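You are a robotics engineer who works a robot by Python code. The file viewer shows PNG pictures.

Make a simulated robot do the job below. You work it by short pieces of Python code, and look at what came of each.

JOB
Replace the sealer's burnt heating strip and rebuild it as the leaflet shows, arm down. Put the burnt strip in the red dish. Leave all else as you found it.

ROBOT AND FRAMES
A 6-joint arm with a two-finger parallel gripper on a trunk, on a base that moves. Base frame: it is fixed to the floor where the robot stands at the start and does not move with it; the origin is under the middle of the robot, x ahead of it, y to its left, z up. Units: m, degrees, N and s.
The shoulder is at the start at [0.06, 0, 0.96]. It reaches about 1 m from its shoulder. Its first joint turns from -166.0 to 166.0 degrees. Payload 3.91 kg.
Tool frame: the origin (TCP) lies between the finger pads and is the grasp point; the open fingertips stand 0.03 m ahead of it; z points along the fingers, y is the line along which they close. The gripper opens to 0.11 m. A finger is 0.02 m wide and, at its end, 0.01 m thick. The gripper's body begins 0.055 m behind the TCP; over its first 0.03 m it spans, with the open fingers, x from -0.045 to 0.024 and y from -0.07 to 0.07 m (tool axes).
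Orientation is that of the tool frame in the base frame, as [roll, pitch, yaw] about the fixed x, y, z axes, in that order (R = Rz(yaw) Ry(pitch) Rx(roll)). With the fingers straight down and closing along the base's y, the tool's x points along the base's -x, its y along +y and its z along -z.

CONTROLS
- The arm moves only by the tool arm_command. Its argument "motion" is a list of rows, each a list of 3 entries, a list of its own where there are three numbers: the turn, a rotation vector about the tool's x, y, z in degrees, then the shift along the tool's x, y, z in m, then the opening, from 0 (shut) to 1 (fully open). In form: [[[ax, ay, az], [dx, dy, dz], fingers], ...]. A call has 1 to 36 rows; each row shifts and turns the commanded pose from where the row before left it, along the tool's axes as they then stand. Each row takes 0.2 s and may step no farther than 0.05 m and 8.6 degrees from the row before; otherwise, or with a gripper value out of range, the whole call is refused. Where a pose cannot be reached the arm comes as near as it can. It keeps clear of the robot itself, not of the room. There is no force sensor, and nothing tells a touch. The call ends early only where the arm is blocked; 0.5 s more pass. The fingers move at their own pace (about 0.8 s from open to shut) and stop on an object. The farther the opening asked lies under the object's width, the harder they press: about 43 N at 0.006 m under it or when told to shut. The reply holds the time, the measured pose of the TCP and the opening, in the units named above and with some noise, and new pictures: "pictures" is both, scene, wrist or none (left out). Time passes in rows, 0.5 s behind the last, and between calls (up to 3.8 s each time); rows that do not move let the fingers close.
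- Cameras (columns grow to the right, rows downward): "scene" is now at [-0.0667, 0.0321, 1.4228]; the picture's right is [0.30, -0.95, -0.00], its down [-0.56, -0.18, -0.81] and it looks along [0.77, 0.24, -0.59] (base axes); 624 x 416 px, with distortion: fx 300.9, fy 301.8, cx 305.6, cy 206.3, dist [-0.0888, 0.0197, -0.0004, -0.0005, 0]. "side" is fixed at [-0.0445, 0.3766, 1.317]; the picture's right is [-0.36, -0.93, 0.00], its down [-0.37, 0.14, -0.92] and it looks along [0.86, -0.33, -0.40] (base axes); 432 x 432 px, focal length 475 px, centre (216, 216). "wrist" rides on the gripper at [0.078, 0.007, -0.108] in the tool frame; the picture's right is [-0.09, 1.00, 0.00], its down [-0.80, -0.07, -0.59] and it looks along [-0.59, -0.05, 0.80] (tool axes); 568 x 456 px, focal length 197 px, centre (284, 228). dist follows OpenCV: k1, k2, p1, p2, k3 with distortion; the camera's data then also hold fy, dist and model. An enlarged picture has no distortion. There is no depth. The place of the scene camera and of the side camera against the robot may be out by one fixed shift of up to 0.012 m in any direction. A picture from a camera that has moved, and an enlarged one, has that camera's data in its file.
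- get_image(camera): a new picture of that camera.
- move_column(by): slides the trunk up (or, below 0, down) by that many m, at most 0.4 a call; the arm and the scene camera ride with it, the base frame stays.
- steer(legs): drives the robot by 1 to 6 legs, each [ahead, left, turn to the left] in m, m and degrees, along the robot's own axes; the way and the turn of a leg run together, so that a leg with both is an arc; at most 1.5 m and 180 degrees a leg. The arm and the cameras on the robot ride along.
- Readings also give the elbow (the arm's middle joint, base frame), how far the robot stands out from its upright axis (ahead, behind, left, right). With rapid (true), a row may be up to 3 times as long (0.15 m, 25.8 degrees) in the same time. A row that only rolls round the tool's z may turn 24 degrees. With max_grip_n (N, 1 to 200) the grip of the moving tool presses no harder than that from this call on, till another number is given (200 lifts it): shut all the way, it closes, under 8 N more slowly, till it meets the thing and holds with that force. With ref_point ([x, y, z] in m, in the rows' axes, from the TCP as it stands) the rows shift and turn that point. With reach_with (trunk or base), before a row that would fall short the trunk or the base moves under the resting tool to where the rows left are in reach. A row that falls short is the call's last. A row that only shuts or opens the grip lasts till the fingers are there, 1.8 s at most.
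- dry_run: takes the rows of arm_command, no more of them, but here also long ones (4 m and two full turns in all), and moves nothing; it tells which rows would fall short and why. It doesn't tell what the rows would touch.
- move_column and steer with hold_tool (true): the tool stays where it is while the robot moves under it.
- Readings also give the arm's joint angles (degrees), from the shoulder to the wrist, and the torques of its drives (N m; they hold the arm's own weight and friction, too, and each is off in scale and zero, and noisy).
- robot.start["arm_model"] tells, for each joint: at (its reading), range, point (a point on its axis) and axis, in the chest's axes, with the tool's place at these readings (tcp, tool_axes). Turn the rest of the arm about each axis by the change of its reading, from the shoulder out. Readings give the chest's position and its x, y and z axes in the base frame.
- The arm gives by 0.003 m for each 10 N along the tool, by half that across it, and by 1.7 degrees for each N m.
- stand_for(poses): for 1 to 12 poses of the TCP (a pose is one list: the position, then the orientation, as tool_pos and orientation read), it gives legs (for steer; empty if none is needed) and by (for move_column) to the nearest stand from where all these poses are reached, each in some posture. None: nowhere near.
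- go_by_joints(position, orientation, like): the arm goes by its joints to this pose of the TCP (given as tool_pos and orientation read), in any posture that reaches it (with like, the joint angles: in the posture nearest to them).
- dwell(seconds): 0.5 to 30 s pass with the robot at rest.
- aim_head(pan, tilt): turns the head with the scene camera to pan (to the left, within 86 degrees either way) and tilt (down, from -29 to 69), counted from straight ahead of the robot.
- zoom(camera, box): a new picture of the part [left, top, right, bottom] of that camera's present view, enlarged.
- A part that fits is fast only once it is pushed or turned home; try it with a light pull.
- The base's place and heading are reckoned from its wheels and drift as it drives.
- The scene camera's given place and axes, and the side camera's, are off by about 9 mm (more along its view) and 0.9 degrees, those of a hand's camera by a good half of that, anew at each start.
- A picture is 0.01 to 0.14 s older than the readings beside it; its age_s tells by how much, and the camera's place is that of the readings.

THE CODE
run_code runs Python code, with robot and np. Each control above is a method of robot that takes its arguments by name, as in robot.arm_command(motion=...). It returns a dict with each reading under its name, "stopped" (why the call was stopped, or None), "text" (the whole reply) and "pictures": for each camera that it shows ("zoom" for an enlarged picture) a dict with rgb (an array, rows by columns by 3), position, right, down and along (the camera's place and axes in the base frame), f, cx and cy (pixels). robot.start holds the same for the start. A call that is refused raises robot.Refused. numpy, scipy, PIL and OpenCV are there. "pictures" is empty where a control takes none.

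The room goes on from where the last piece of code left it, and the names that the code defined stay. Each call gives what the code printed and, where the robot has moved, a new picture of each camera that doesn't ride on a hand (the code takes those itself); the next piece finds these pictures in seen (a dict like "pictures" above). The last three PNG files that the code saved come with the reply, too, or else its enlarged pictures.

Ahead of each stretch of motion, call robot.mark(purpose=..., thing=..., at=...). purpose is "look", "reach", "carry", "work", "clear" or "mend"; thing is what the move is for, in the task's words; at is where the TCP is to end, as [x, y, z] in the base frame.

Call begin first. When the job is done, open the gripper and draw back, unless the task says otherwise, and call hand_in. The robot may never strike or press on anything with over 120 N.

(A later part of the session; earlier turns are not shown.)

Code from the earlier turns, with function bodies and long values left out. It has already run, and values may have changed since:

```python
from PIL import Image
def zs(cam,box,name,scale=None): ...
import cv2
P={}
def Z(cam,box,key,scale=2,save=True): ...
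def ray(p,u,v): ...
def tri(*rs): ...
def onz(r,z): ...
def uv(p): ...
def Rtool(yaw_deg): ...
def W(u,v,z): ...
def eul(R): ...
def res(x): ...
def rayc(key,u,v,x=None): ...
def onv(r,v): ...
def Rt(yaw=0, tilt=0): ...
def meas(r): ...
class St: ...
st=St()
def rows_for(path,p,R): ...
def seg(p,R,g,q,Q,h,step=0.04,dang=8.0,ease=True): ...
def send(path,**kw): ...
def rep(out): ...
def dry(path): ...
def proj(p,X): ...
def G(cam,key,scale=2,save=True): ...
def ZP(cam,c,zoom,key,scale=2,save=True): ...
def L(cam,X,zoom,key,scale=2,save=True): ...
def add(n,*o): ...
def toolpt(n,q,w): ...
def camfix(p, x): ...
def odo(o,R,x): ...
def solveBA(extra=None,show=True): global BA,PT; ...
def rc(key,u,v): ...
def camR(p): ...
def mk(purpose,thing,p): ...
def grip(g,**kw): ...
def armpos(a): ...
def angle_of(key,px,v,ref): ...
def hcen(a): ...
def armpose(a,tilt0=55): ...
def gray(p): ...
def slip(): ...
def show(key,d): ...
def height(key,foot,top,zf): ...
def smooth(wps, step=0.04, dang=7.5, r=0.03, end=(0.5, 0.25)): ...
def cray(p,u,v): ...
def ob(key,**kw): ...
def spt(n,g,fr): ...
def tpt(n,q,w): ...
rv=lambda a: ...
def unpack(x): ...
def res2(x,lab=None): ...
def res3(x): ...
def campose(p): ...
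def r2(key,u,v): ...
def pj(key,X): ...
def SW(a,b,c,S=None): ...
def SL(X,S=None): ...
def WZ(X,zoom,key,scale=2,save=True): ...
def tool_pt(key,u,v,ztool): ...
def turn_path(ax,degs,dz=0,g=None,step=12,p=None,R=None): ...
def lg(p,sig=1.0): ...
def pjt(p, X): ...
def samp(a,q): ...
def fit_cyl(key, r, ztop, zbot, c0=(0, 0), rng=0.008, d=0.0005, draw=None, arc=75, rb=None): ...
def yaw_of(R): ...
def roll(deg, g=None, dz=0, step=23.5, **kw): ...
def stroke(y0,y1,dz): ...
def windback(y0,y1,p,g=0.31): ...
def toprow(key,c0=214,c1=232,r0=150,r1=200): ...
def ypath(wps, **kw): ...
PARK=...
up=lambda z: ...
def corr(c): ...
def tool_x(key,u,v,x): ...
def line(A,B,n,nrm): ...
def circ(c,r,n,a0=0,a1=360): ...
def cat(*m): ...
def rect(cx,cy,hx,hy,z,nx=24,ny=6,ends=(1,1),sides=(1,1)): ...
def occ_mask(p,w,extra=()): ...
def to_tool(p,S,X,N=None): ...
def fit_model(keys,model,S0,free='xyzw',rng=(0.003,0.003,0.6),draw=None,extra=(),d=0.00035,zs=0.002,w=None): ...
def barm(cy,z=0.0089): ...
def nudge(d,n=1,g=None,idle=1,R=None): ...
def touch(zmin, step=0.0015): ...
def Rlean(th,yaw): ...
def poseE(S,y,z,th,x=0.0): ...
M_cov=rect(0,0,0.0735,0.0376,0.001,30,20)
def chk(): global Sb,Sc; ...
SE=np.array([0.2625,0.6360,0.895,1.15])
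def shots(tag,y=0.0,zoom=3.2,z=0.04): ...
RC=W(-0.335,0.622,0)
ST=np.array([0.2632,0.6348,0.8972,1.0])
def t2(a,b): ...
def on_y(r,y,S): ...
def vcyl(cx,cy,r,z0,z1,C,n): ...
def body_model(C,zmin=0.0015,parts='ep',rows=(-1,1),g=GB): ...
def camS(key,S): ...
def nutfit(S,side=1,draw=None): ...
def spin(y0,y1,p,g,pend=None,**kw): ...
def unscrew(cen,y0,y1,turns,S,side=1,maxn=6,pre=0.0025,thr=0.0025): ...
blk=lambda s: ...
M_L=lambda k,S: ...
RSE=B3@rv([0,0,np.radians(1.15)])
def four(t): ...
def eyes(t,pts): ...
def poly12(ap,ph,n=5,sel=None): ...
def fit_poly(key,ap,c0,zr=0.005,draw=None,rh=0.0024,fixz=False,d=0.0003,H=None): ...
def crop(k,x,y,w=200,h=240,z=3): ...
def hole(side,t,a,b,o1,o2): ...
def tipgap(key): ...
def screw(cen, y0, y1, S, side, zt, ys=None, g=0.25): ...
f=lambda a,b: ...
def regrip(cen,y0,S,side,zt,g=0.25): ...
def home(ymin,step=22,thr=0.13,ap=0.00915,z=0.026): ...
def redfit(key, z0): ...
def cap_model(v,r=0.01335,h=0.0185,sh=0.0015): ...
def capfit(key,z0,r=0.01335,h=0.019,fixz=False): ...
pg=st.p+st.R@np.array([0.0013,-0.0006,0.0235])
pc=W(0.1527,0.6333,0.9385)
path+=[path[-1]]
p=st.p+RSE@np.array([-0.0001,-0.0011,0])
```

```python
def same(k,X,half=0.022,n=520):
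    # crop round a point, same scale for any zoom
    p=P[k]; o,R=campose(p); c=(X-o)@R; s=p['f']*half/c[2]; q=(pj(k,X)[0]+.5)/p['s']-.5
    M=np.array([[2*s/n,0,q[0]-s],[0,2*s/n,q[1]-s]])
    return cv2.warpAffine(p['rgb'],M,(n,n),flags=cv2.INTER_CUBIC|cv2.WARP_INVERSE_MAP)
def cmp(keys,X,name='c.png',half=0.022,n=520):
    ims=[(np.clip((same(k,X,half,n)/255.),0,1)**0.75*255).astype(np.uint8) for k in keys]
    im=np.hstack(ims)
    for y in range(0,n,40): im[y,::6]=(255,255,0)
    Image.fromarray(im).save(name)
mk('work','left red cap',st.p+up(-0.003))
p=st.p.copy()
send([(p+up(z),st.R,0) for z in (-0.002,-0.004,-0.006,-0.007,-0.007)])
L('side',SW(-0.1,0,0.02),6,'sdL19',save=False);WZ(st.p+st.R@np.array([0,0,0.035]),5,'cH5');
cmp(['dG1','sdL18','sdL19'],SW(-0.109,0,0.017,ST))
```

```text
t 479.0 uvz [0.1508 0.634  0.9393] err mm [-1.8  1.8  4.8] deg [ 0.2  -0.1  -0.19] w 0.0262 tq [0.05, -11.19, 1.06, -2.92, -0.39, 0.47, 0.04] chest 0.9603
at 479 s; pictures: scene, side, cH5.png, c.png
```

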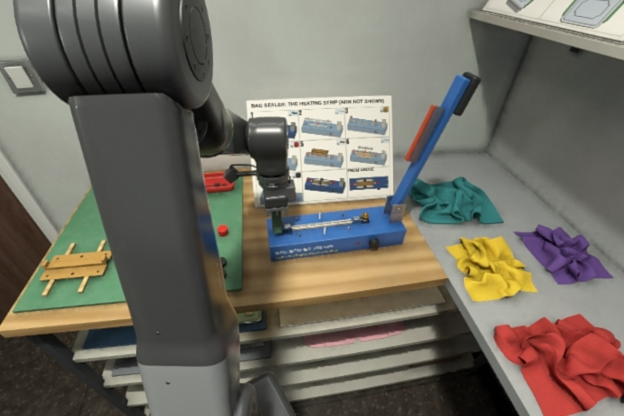

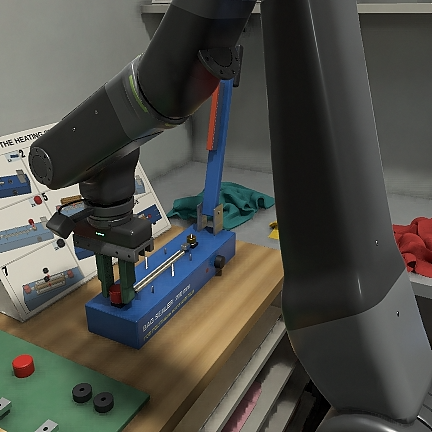

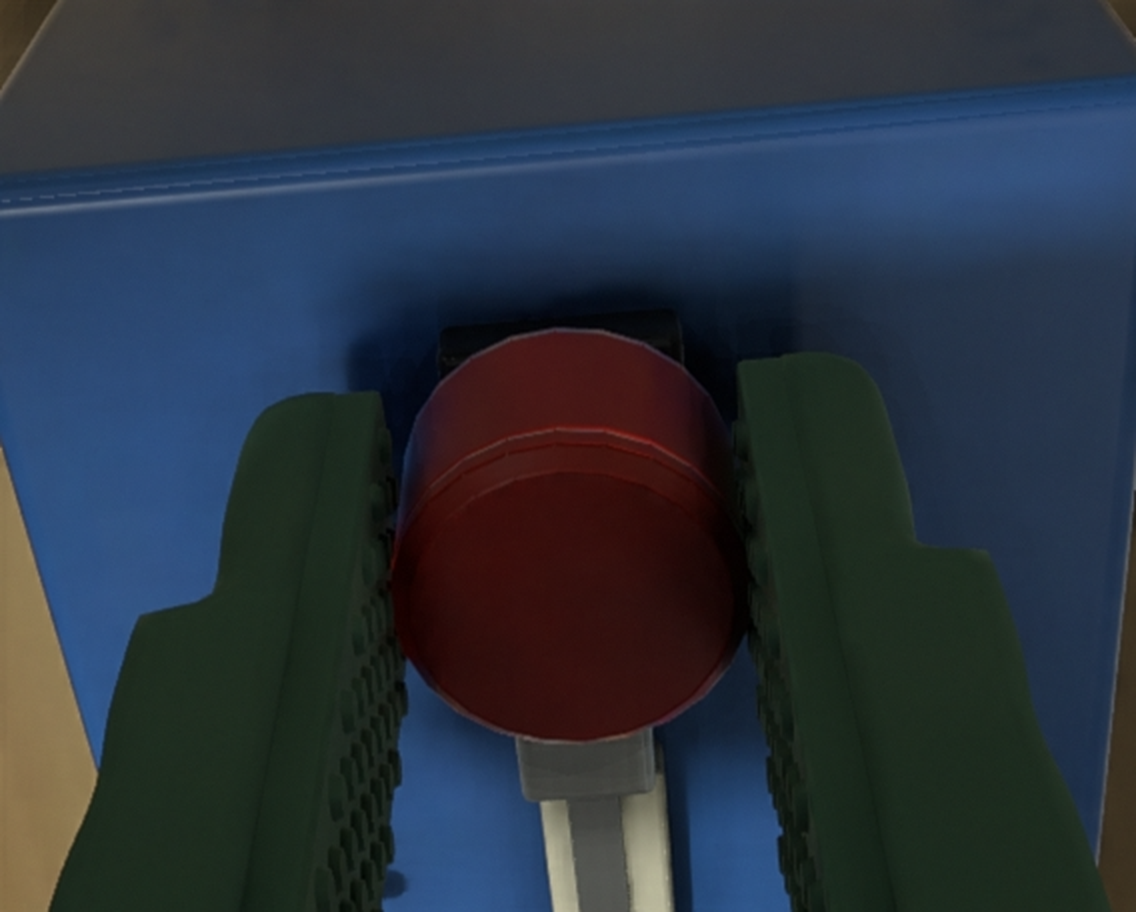

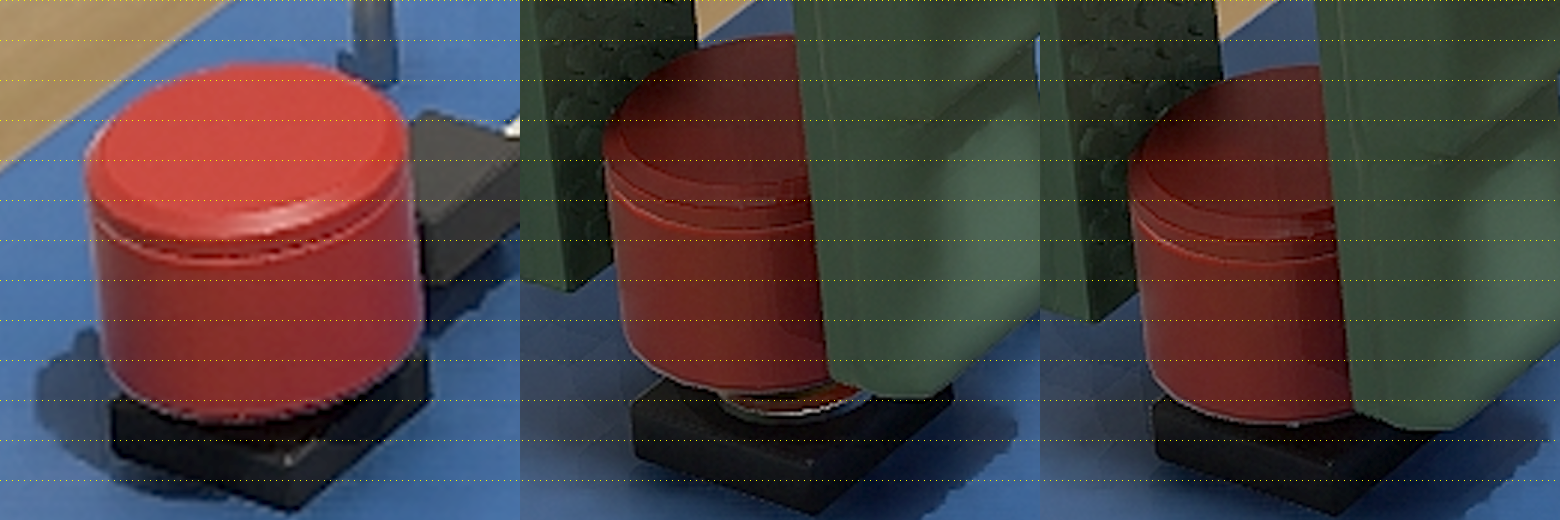

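```python
print(uv(st.p))
p=st.p.copy()
send([(p+up(z),st.R,0) for z in (0.003,0.005,0.006,0.006)])
L('side',SW(-0.1,0,0.02),6,'sdL20',save=False)
cmp(['dG1','sdL19','sdL20'],SW(-0.109,0,0.017,ST))
```

```text
[0.1526 0.6322 0.9345]
t 479.9 uvz [0.1508 0.634  0.9393] err mm [-1.8  1.8 -1.2] deg [ 0.2  -0.1  -0.29] w 0.0262 tq [-0.79, -15.5, 0.99, -6.36, -0.62, 0.68, 0.05] chest 0.9597
at 480 s; pictures: scene, side, c.png
```

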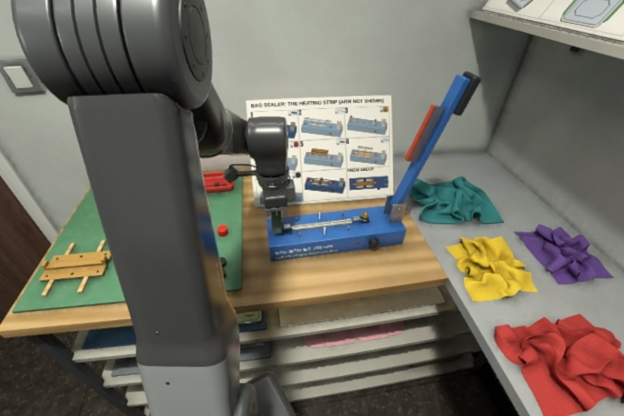

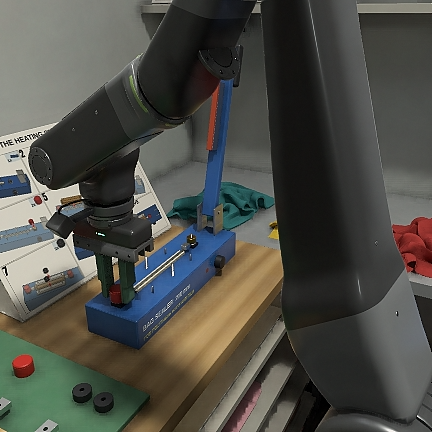

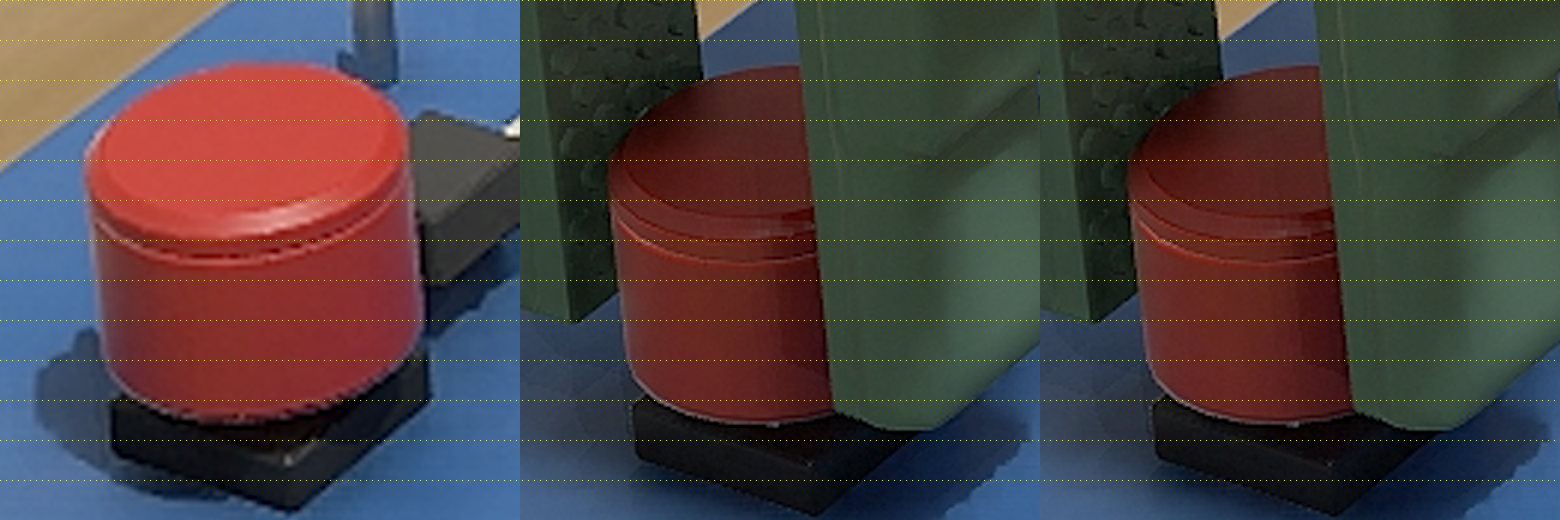

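```python
nudge(up(0.0015),idle=1)
L('side',SW(-0.1,0,0.02),6,'sdL21',save=False)
cmp(['dG1','sdL20','sdL21'],SW(-0.109,0,0.017,ST))
```

```text
t 480.4 uvz [0.1508 0.634  0.9393] err mm [-1.8  1.8 -2.7] deg [ 0.2  -0.1  -0.29] w 0.0262 tq [-0.04, -17.97, 0.95, -6.43, -1.24, 1.16, 0.08] chest 0.9596
at 480 s; pictures: scene, side, c.png
```

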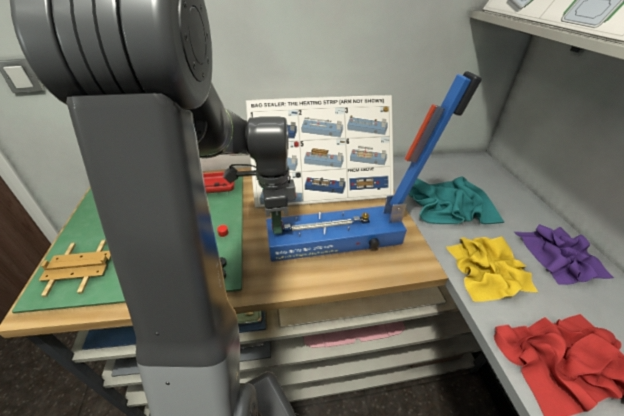

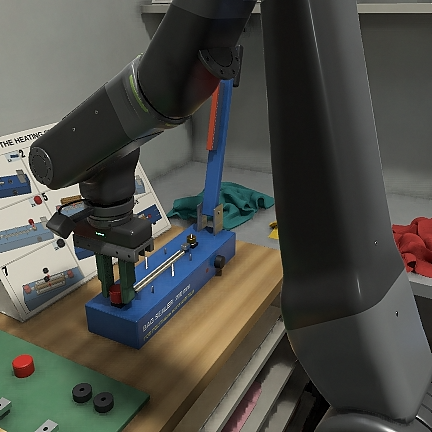

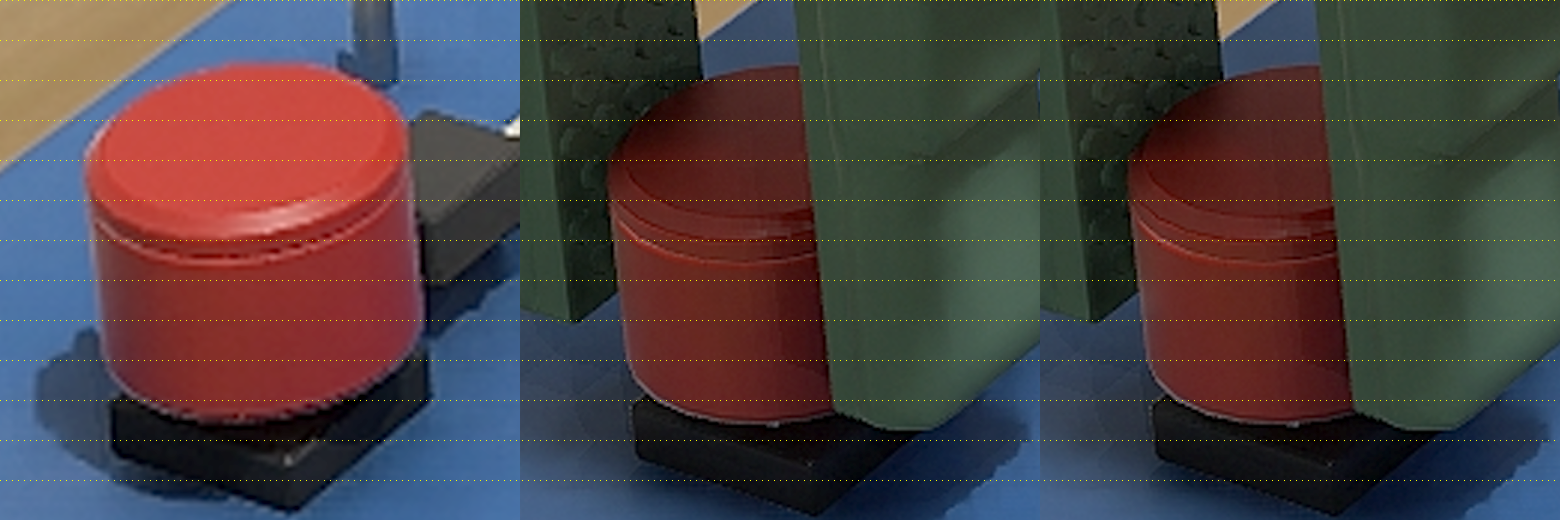

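```python
mk('clear','left red cap',st.p+up(0.03))
send([(st.p+up(-0.002),st.R.copy(),0),(st.p+up(-0.002),st.R.copy(),0.36)])
pg=PARK['cR']+up(0.8825)
mk('reach','right red cap',pg)
st.yaw=1.2
path=ypath([(st.p+up(0.036),1.2,0.36),(PARK['cR']+up(0.955)+W(0.01,0,0),0,0.36),(PARK['cR']+up(0.92),0,0.36),(PARK['cR']+up(0.905),0,0.36)],r=[0.012,0.025,0.006])
path+=[path[-1]]
print(len(path)); send(path)
WZ(st.p+st.R@np.array([0,0,0.04]),5,'gD1'); print(capfit('gD1',0.037))
L('side',SW(-0.1,0,0.02),6,'sdL22',save=False)
cmp(['dG1','sdL22'],SW(-0.109,0,0.017,ST))
```

```text
t 481.4 uvz [0.1501 0.63   0.9391] err mm [-2.6 -2.2 -0.9] deg [ 0.2  -0.1  -0.29] w 0.039 tq [-0.17, -15.26, 1.0, -7.39, -0.98, -0.08, 0.0] chest 0.9598
10
t 483.8 uvz [0.012  0.6925 0.9052] err mm [-3.   0.5  0.2] deg [-0.1  -0.    0.01] w 0.039 tq [-0.19, -18.94, 0.96, -6.99, -0.93, -0.03, 0.0] chest 0.9598
(array([ 0.0023, -0.0007,  0.0373]), 0.67)
at 484 s; pictures: scene, side, gD1.png, c.png
```

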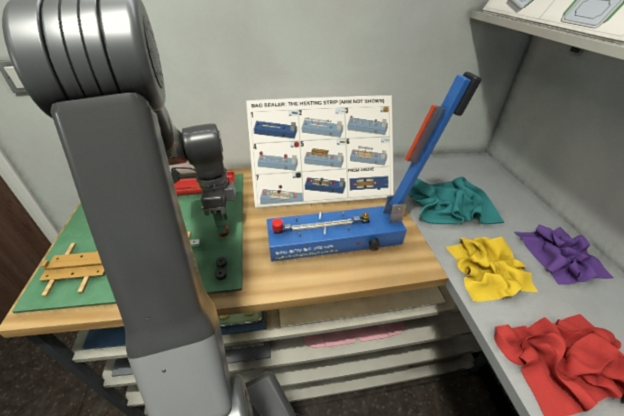

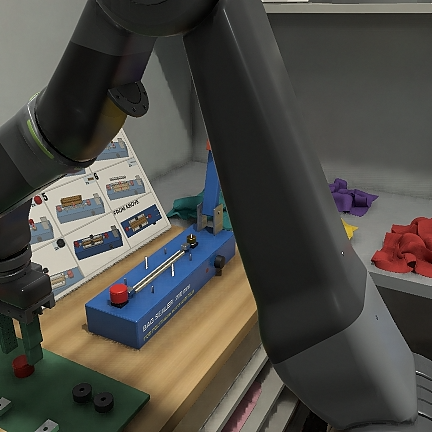

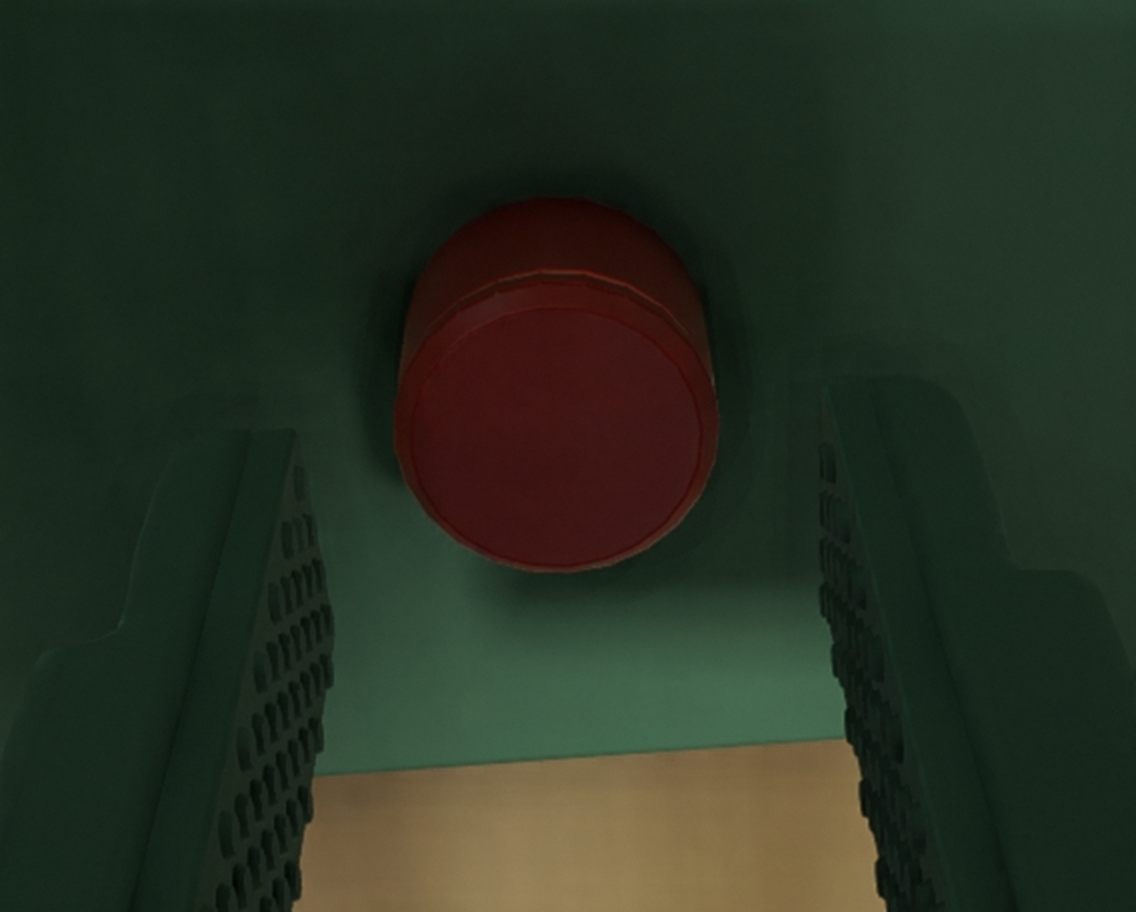

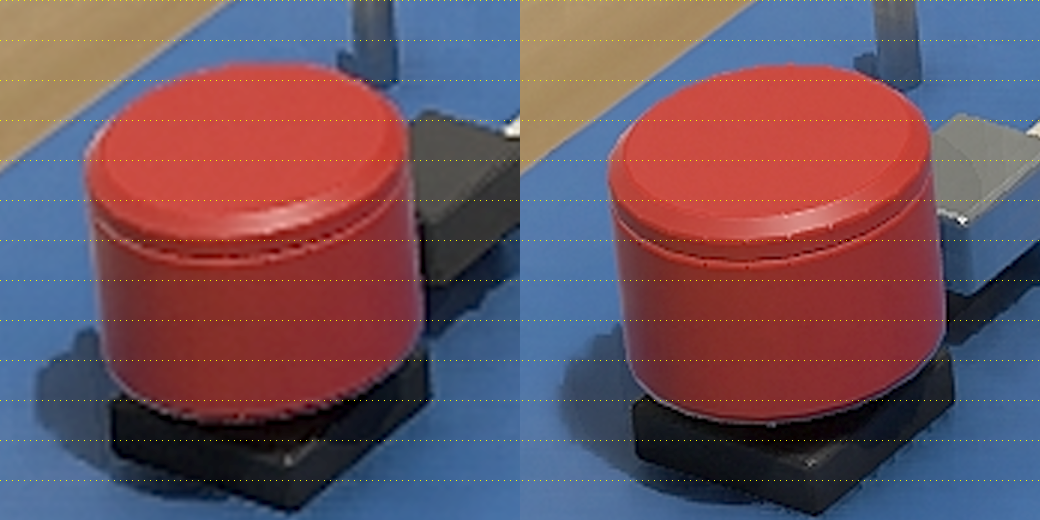

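```python
pg=st.p+st.R@np.array([0.0021,-0.0007,0.0223])
send([(pg+up(0.013),Rt(0),0.35),(pg+up(0.005),Rt(0),0.35),(pg,Rt(0),0.35),(pg,Rt(0),0.35),(pg,Rt(0),0)],max_grip_n=28); st.yaw=0
WZ(st.p+st.R@np.array([0,0,0.025]),5,'gD2'); print(capfit('gD2',0.014))
```

```text
t 485.8 uvz [0.0095 0.6908 0.8822] err mm [-3.4 -0.5 -0.5] deg [-0.4   0.1   0.01] w 0.0266 tq [-0.72, -19.17, 1.04, -7.2, -0.83, 0.02, 0.03] chest 0.9598
(array([-0.0013, -0.0001,  0.0159]), 0.78)
at 486 s; pictures: scene, side, gD2.png
```

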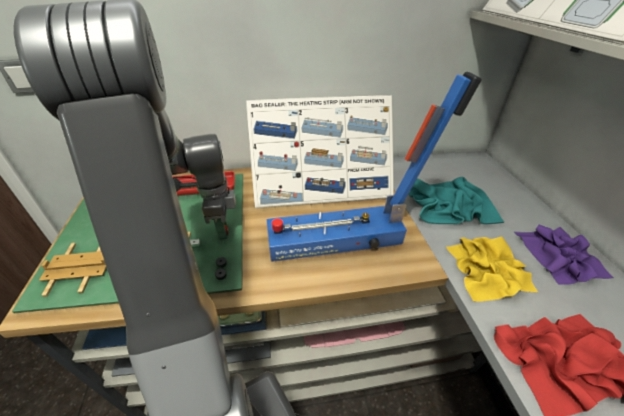

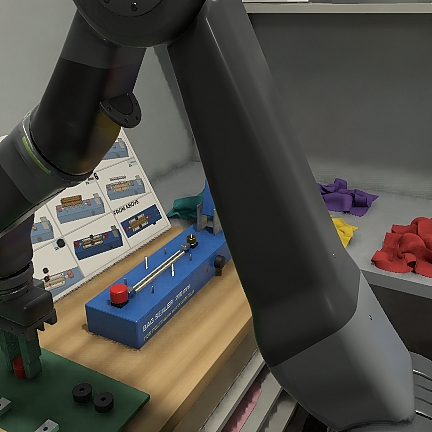

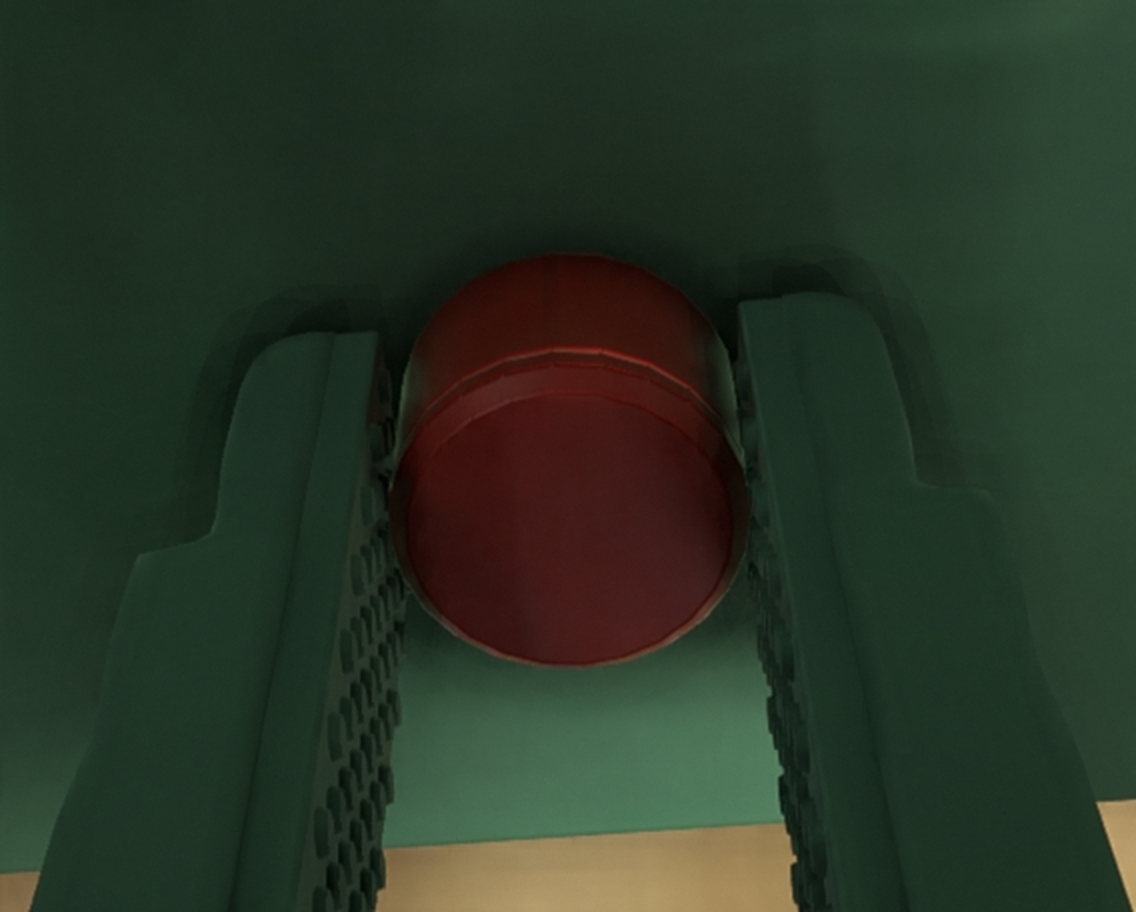

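```python
pc=W(0.3738,0.6376,0.9390)
mk('carry','right red cap',pc)
path=ypath([(st.p+up(0.085),0,0),(W(0.12,0.665,0.98),0.6,0),(W(0.362,0.639,0.976),1.2,0),(pc+up(0.028),1.2,0),(pc+up(0.016),1.2,0)],r=[0.04,0.03,0.012,0.004])
path+=[path[-1]]
print(len(path)); send(path)
L('side',SW(0.1,0,0.02),6,'sdR17');L('scene',SW(0.1,0,0.02),6,'scR17');
ks=shots('dH',0.0,3.0,0.05)
S_,sc=fit_model(ks,body_model(camS(ks[0],SE),parts='pb'),SE,zs=0.003,extra=[((-.014,.014),(-.014,.014),(0.013,0.037))]); print(S_,sc,SL(st.p,S_))
WZ(st.p+st.R@np.array([0,0,0.035]),5,'dH3');
```

```text
15
t 489.0 uvz [0.3729 0.6381 0.9568] err mm [-0.9  0.5  1.8] deg [-0.3   0.09 -0.19] w 0.0265 tq [-0.83, -20.74, 1.15, -8.31, -1.16, -0.07, 0.07] chest 0.9598
[0.2626 0.6358 0.8925 1.2483] 0.5183454 [ 0.1112 -0.0006  0.0625]
at 489 s; pictures: scene, side, sdR17.png, scR17.png, dH3.png
```

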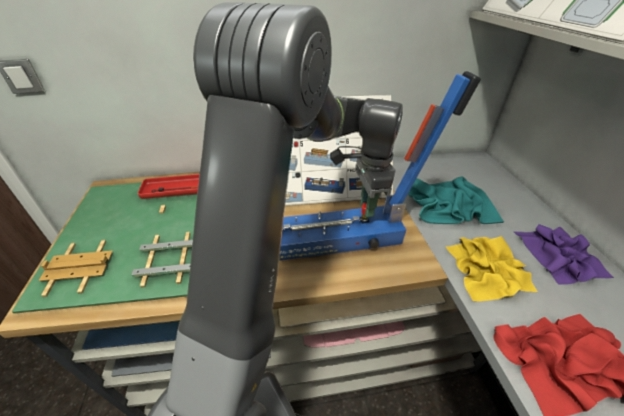

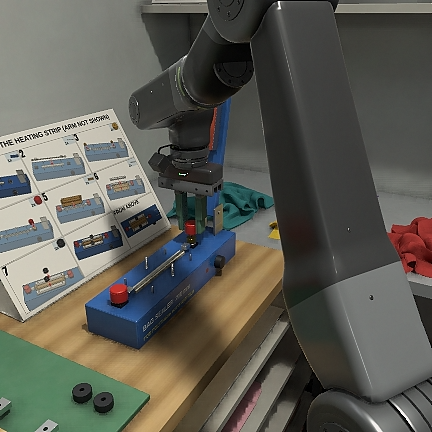

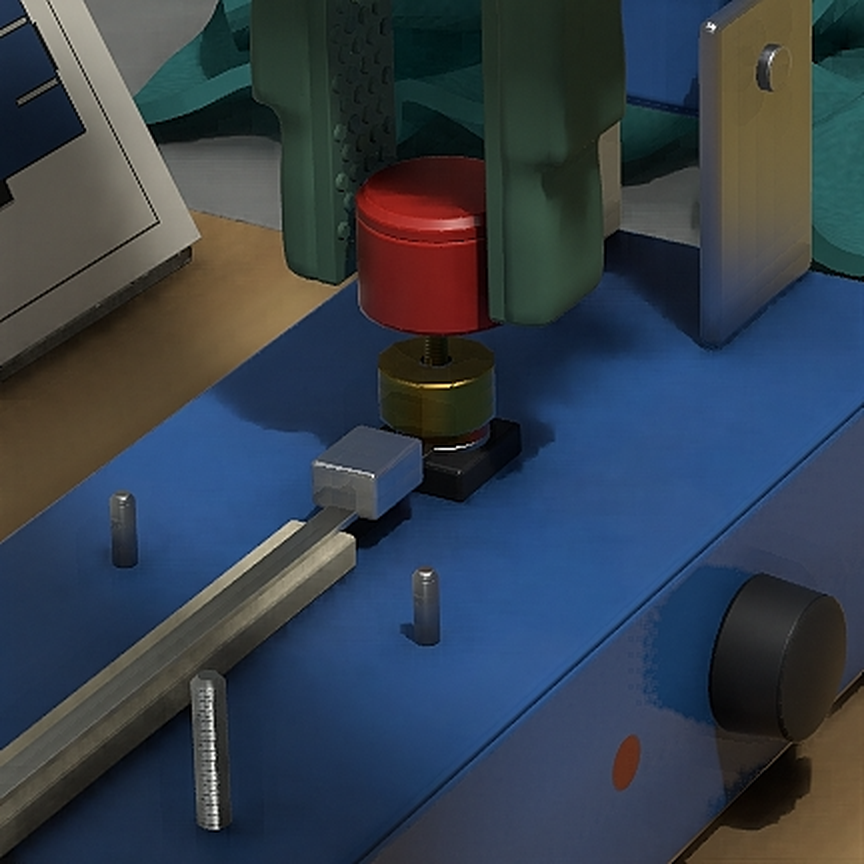

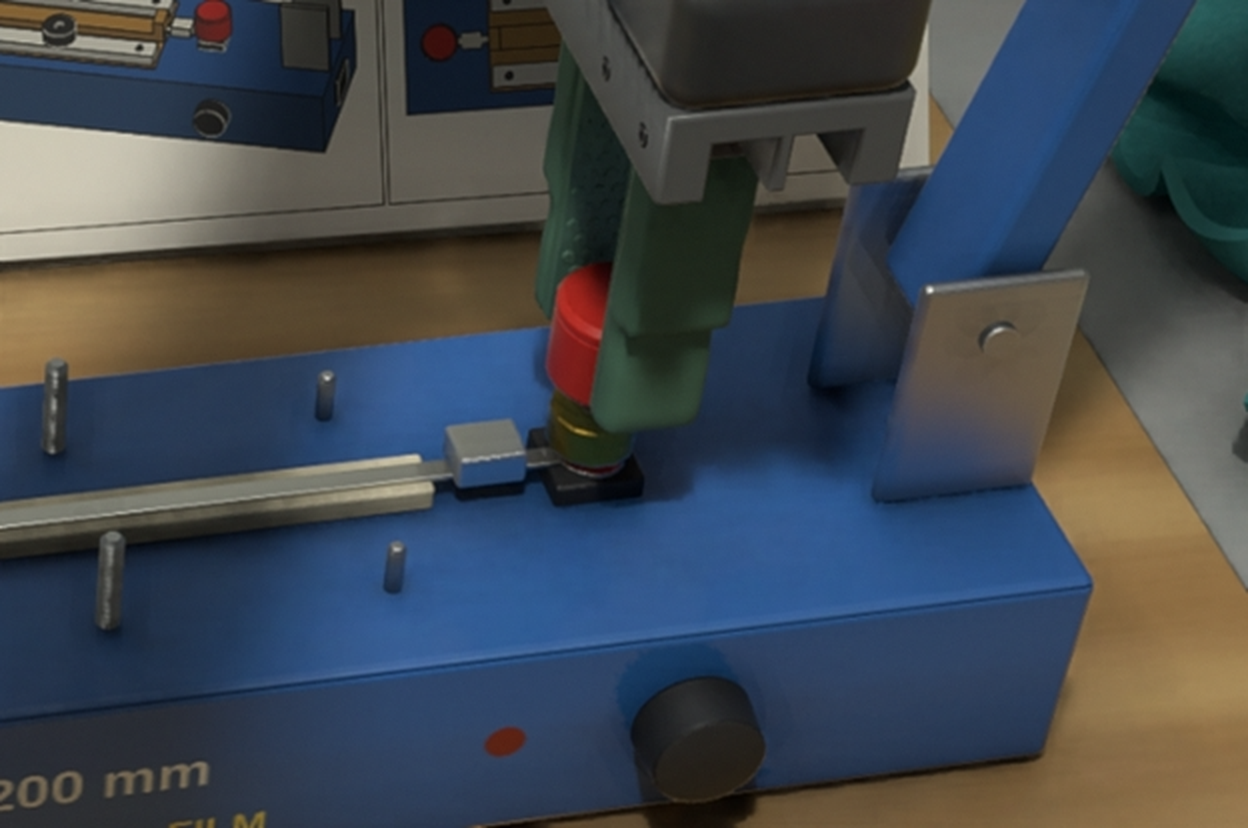

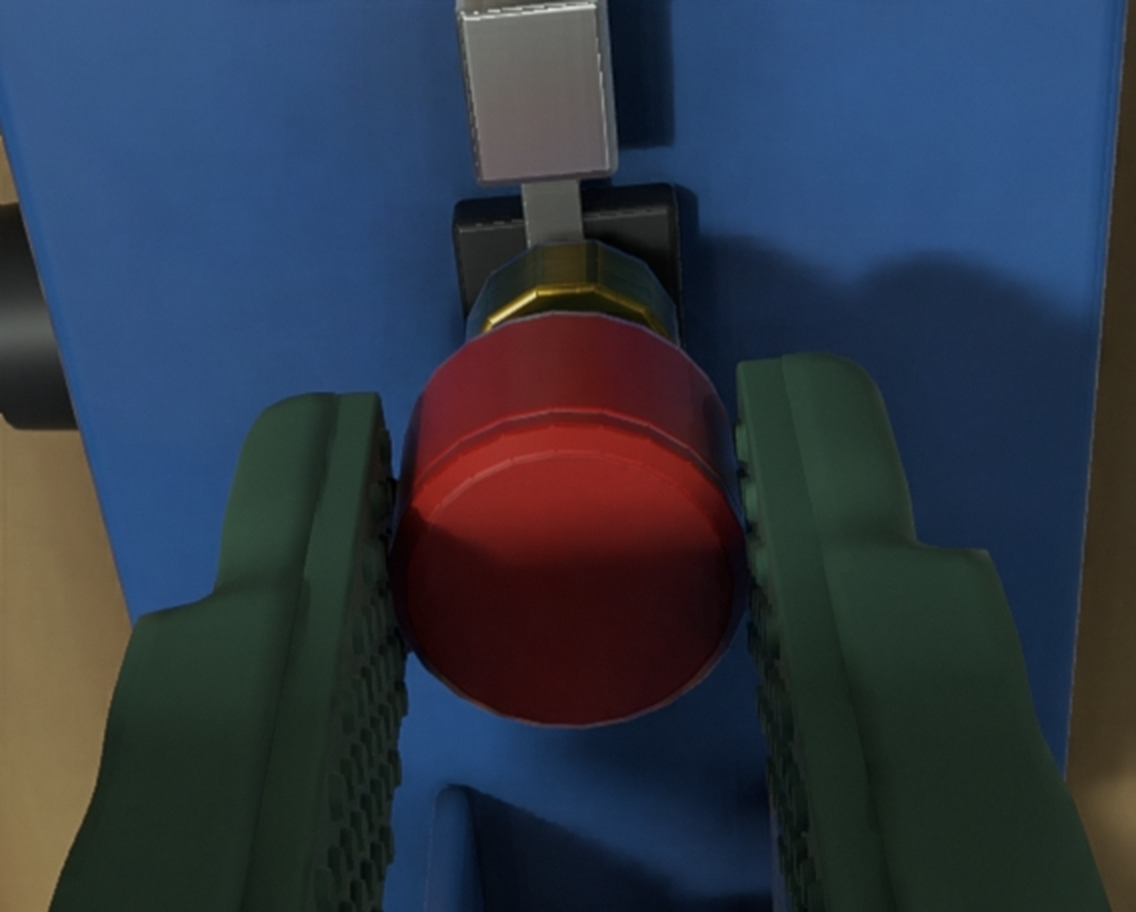

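```python
def axis_from_left(obs,r):
    A=[];b=[]
    for k,u,v in obs:
        o,d=r2(k,u,v); n=np.array([d[1],-d[0]])/np.hypot(d[0],d[1])   # to the right of the ray
        A.append(n); b.append(n@o[:2]+r)
    return SL(np.r_[np.linalg.solve(np.array(A),np.array(b)),0.9],ST)[:2]
c=axis_from_left([('sdR17',358.5,290),('scR17',547,355)],0.01335); n=axis_from_left([('sdR17',379,390),('scR17',550,435)],0.0093); print(c,n,(c-n)*1000)
print(tool_pt('dH3',567,215,0.0575))
```

```text
[ 0.1108 -0.0007] [0.1106 0.0007] [ 0.1499 -1.4742]
[0.0111 0.0009 0.0575]
at 489 s; pictures: none, as the robot has not moved
```

```python
p=st.p+RSE@np.array([-0.0008,0.0011,0])
send([(p+up(z),st.R,0) for z in (-0.001,-0.003,-0.0055,-0.008,-0.011,-0.014,-0.014)])
L('side',SW(0.1,0,0.02),6,'sdR18',save=False);WZ(st.p+st.R@np.array([0,0,0.035]),5,'dH4');
cmp(['dG1','sdR17','sdR18'],SW(0.109,0,0.017,ST))
```

```text
t 490.4 uvz [0.3706 0.6381 0.9402] err mm [-2.3 -0.6 -0.8] deg [-0.3   0.09 -0.19] w 0.0265 tq [-1.08, -21.36, 0.96, -8.27, -0.89, -0.15, 0.08] chest 0.96
at 490 s; pictures: scene, side, dH4.png, c.png
```

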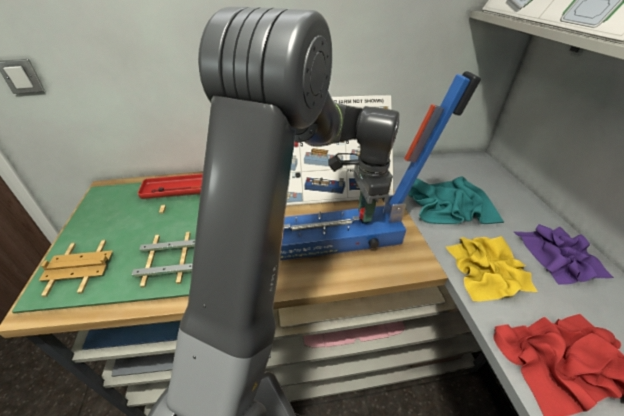

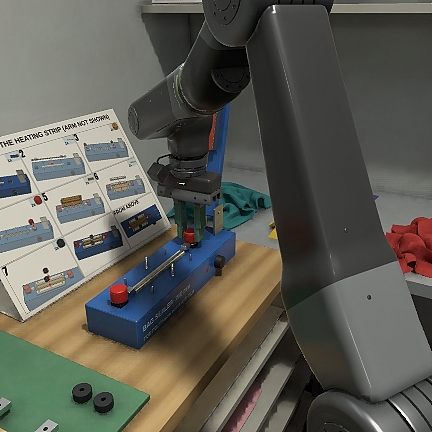

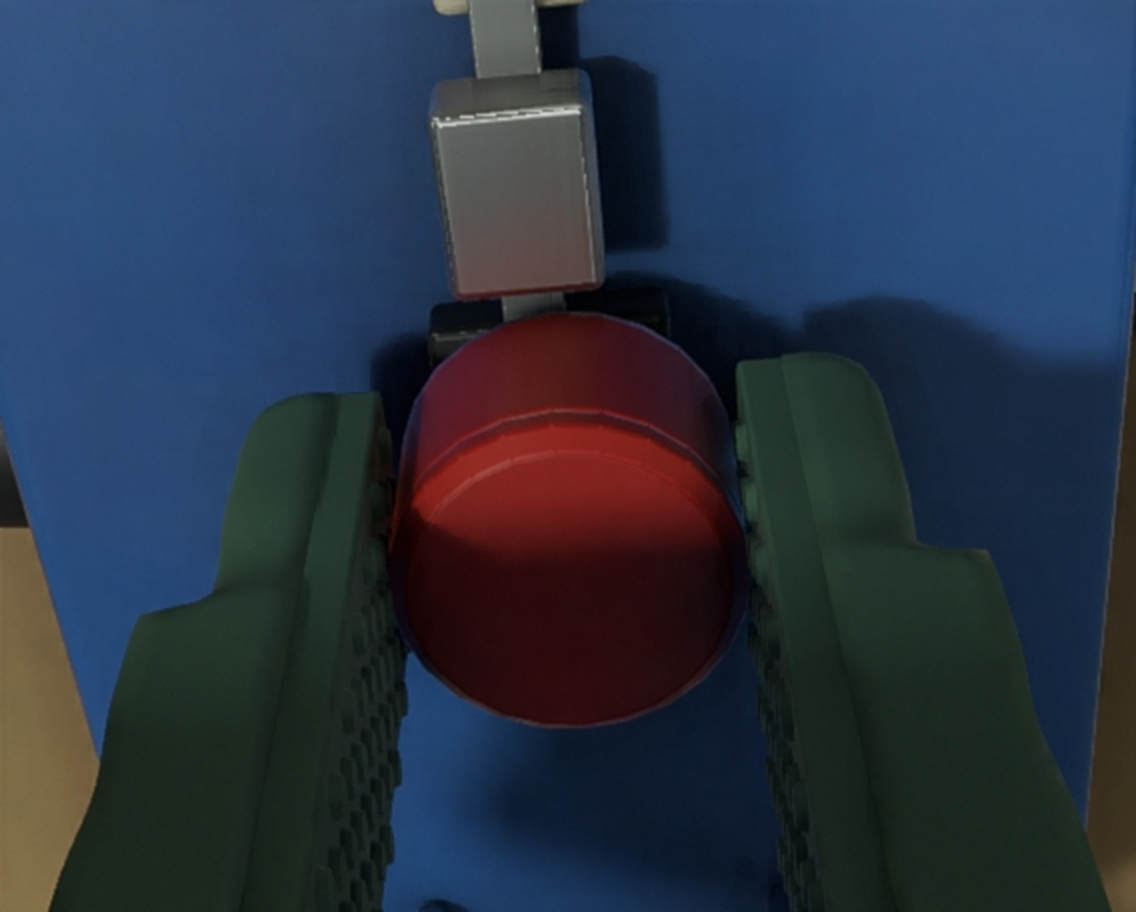

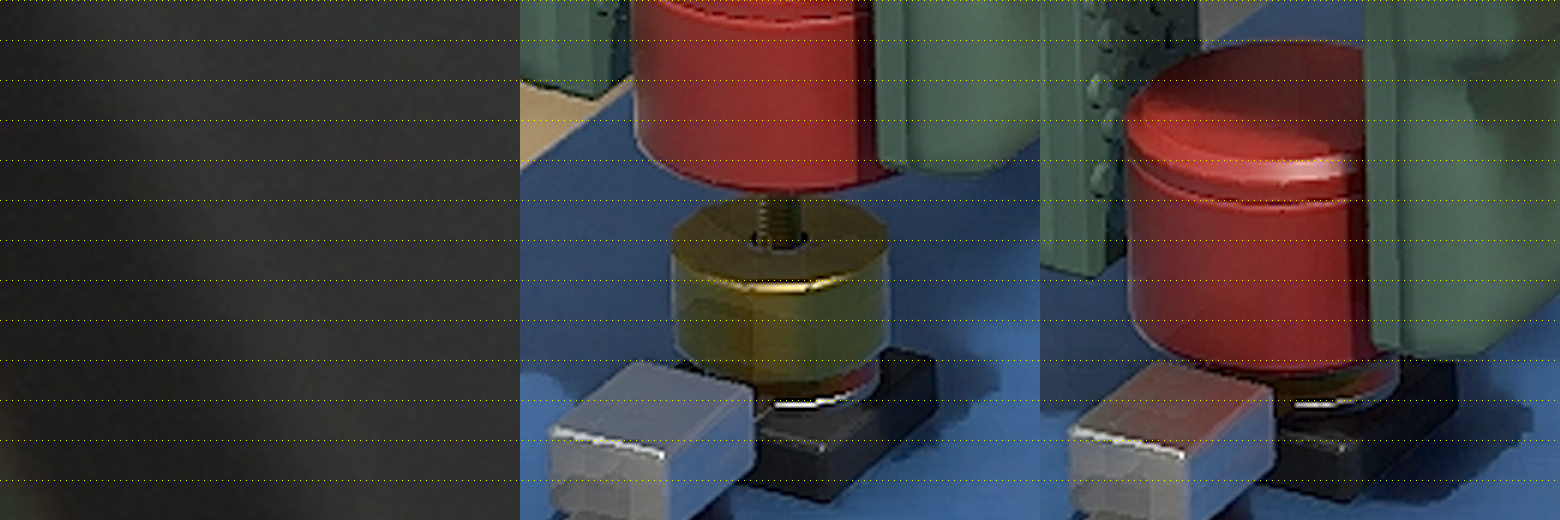

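```python
mk('work','right red cap',st.p+up(-0.003))
p=st.p+RSE@np.array([0.0004,-0.0009,0])
send([(p+up(z),st.R,0) for z in (-0.0005,-0.0025,-0.0045,-0.0065,-0.0075,-0.0075)])
L('side',SW(0.1,0,0.02),6,'sdR19',save=False)
cmp(['dF1','dF2','dE1','sdR19'],SW(0.109,0,0.017,ST),n=440)
```

```text
t 491.7 uvz [0.3709 0.6377 0.9377] err mm [-2.5 -0.1  4.2] deg [-0.   -0.   -0.29] w 0.0265 tq [-0.35, -14.46, 1.03, -3.73, -0.41, -0.06, 0.05] chest 0.9597
at 492 s; pictures: scene, side, c.png
```

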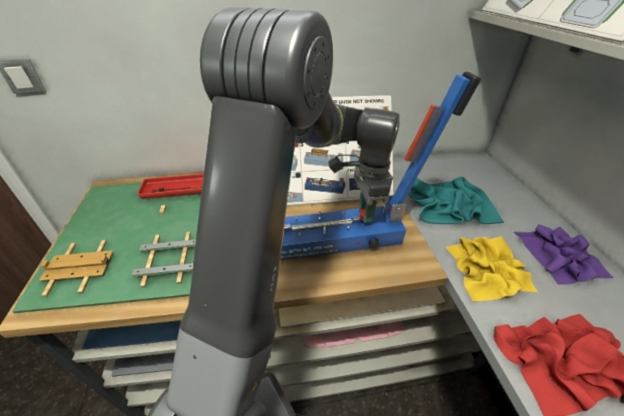

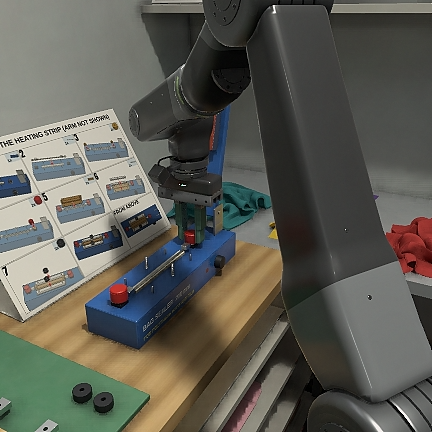

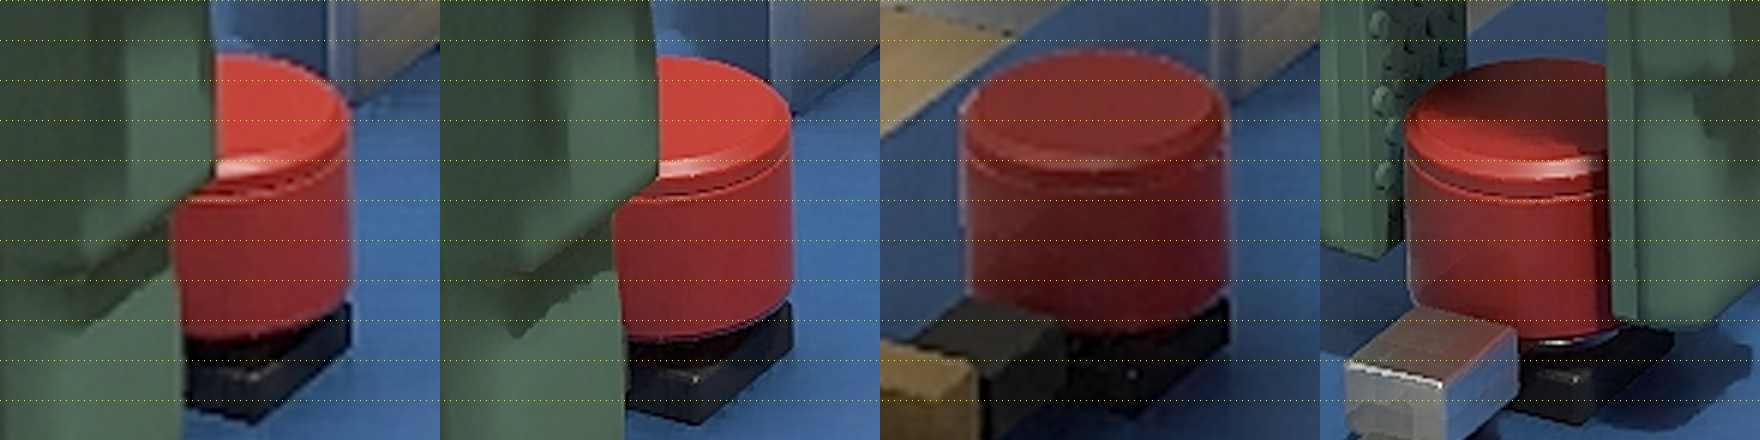

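```python
p=st.p.copy()
send([(p+up(z),st.R,0) for z in (0.003,0.005,0.0065,0.007,0.007)])
L('side',SW(0.1,0,0.02),6,'sdR20',save=False)
cmp(['dF2','sdR19','sdR20'],SW(0.109,0,0.017,ST),n=440)
```

```text
t 492.8 uvz [0.3709 0.6378 0.9377] err mm [-2.5  0.  -2.8] deg [-0.    0.1  -0.29] w 0.0265 tq [0.39, -22.42, 1.01, -9.83, -1.65, -0.09, 0.03] chest 0.9597
at 493 s; pictures: scene, side, c.png
```

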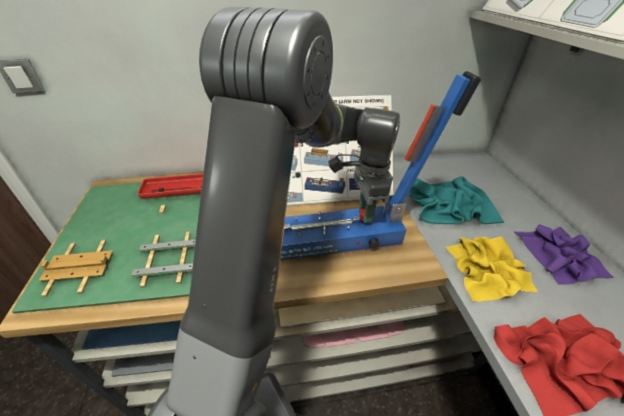

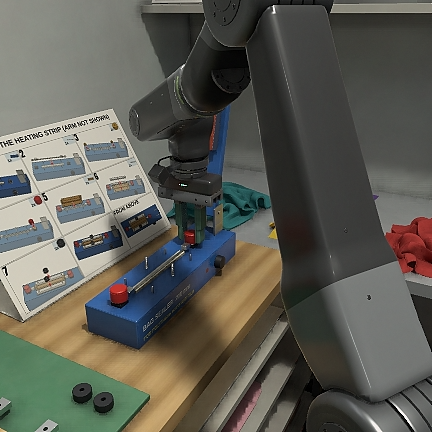

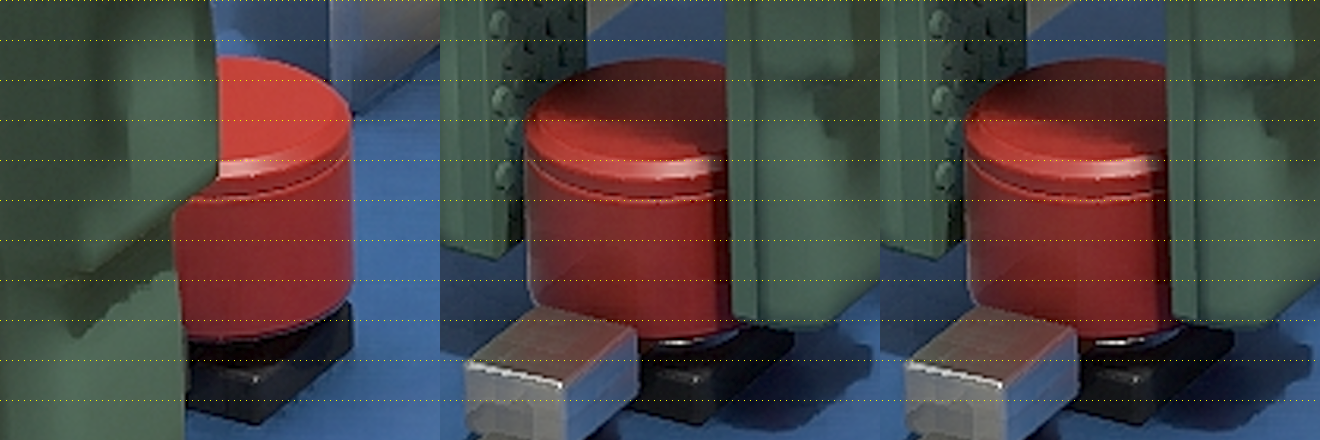

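```python
mk('clear','right red cap',st.p+up(0.03))
send([(st.p+up(-0.002),st.R.copy(),0),(st.p+up(-0.002),st.R.copy(),0.36)])
print(RC)
pg=W(-0.335,0.622,0.891)
mk('reach','brown cover',pg)
st.yaw=1.2
path=ypath([(st.p+up(0.04),1.2,0.36),(W(0.10,0.63,0.978),0.6,0.3),(W(-0.32,0.622,0.945),0,0.26),(pg+up(0.03),0,0.26),(pg+up(0.014),0,0.26)],r=[0.014,0.04,0.02,0.005])
path+=[path[-1]]
print(len(path)); send(path)
ks=shots('cv',0.0,2.6,0.04)
print(len(M_cov[0]),P['pk_cv1']['f'],P['cvup1']['f'])
Sc,sc=fit_model(ks,M_cov,[-0.335,0.622,0.891-0.0339,0],zs=0.003,draw='f.png',rng=(0.004,0.004,1.2)); print(Sc,sc,SL(st.p,Sc))
G('wrist','wcv');
```

```text
t 493.5 uvz [0.3709 0.6377 0.9372] err mm [-2.5 -0.1 -1.3] deg [-0.1   0.1  -0.29] w 0.0398 tq [-0.71, -20.66, 1.03, -8.02, -1.1, 0.0, 0.07] chest 0.9598
[0.259  0.6573 0.    ]
23
t 499.1 uvz [-0.3376  0.6236  0.906 ] err mm [-2.6  1.6  1. ] deg [-0.2   0.   -0.09] w 0.0293 tq [-0.27, -22.16, 0.96, -7.67, -1.0, -0.09, 0.02] chest 0.9592
100 629.0 629.0
[-0.3347  0.6207  0.857  -0.1906] 0.41370684 [-0.0003  0.0013  0.048 ]
at 499 s; pictures: scene, side, f.png, wcv.png
```

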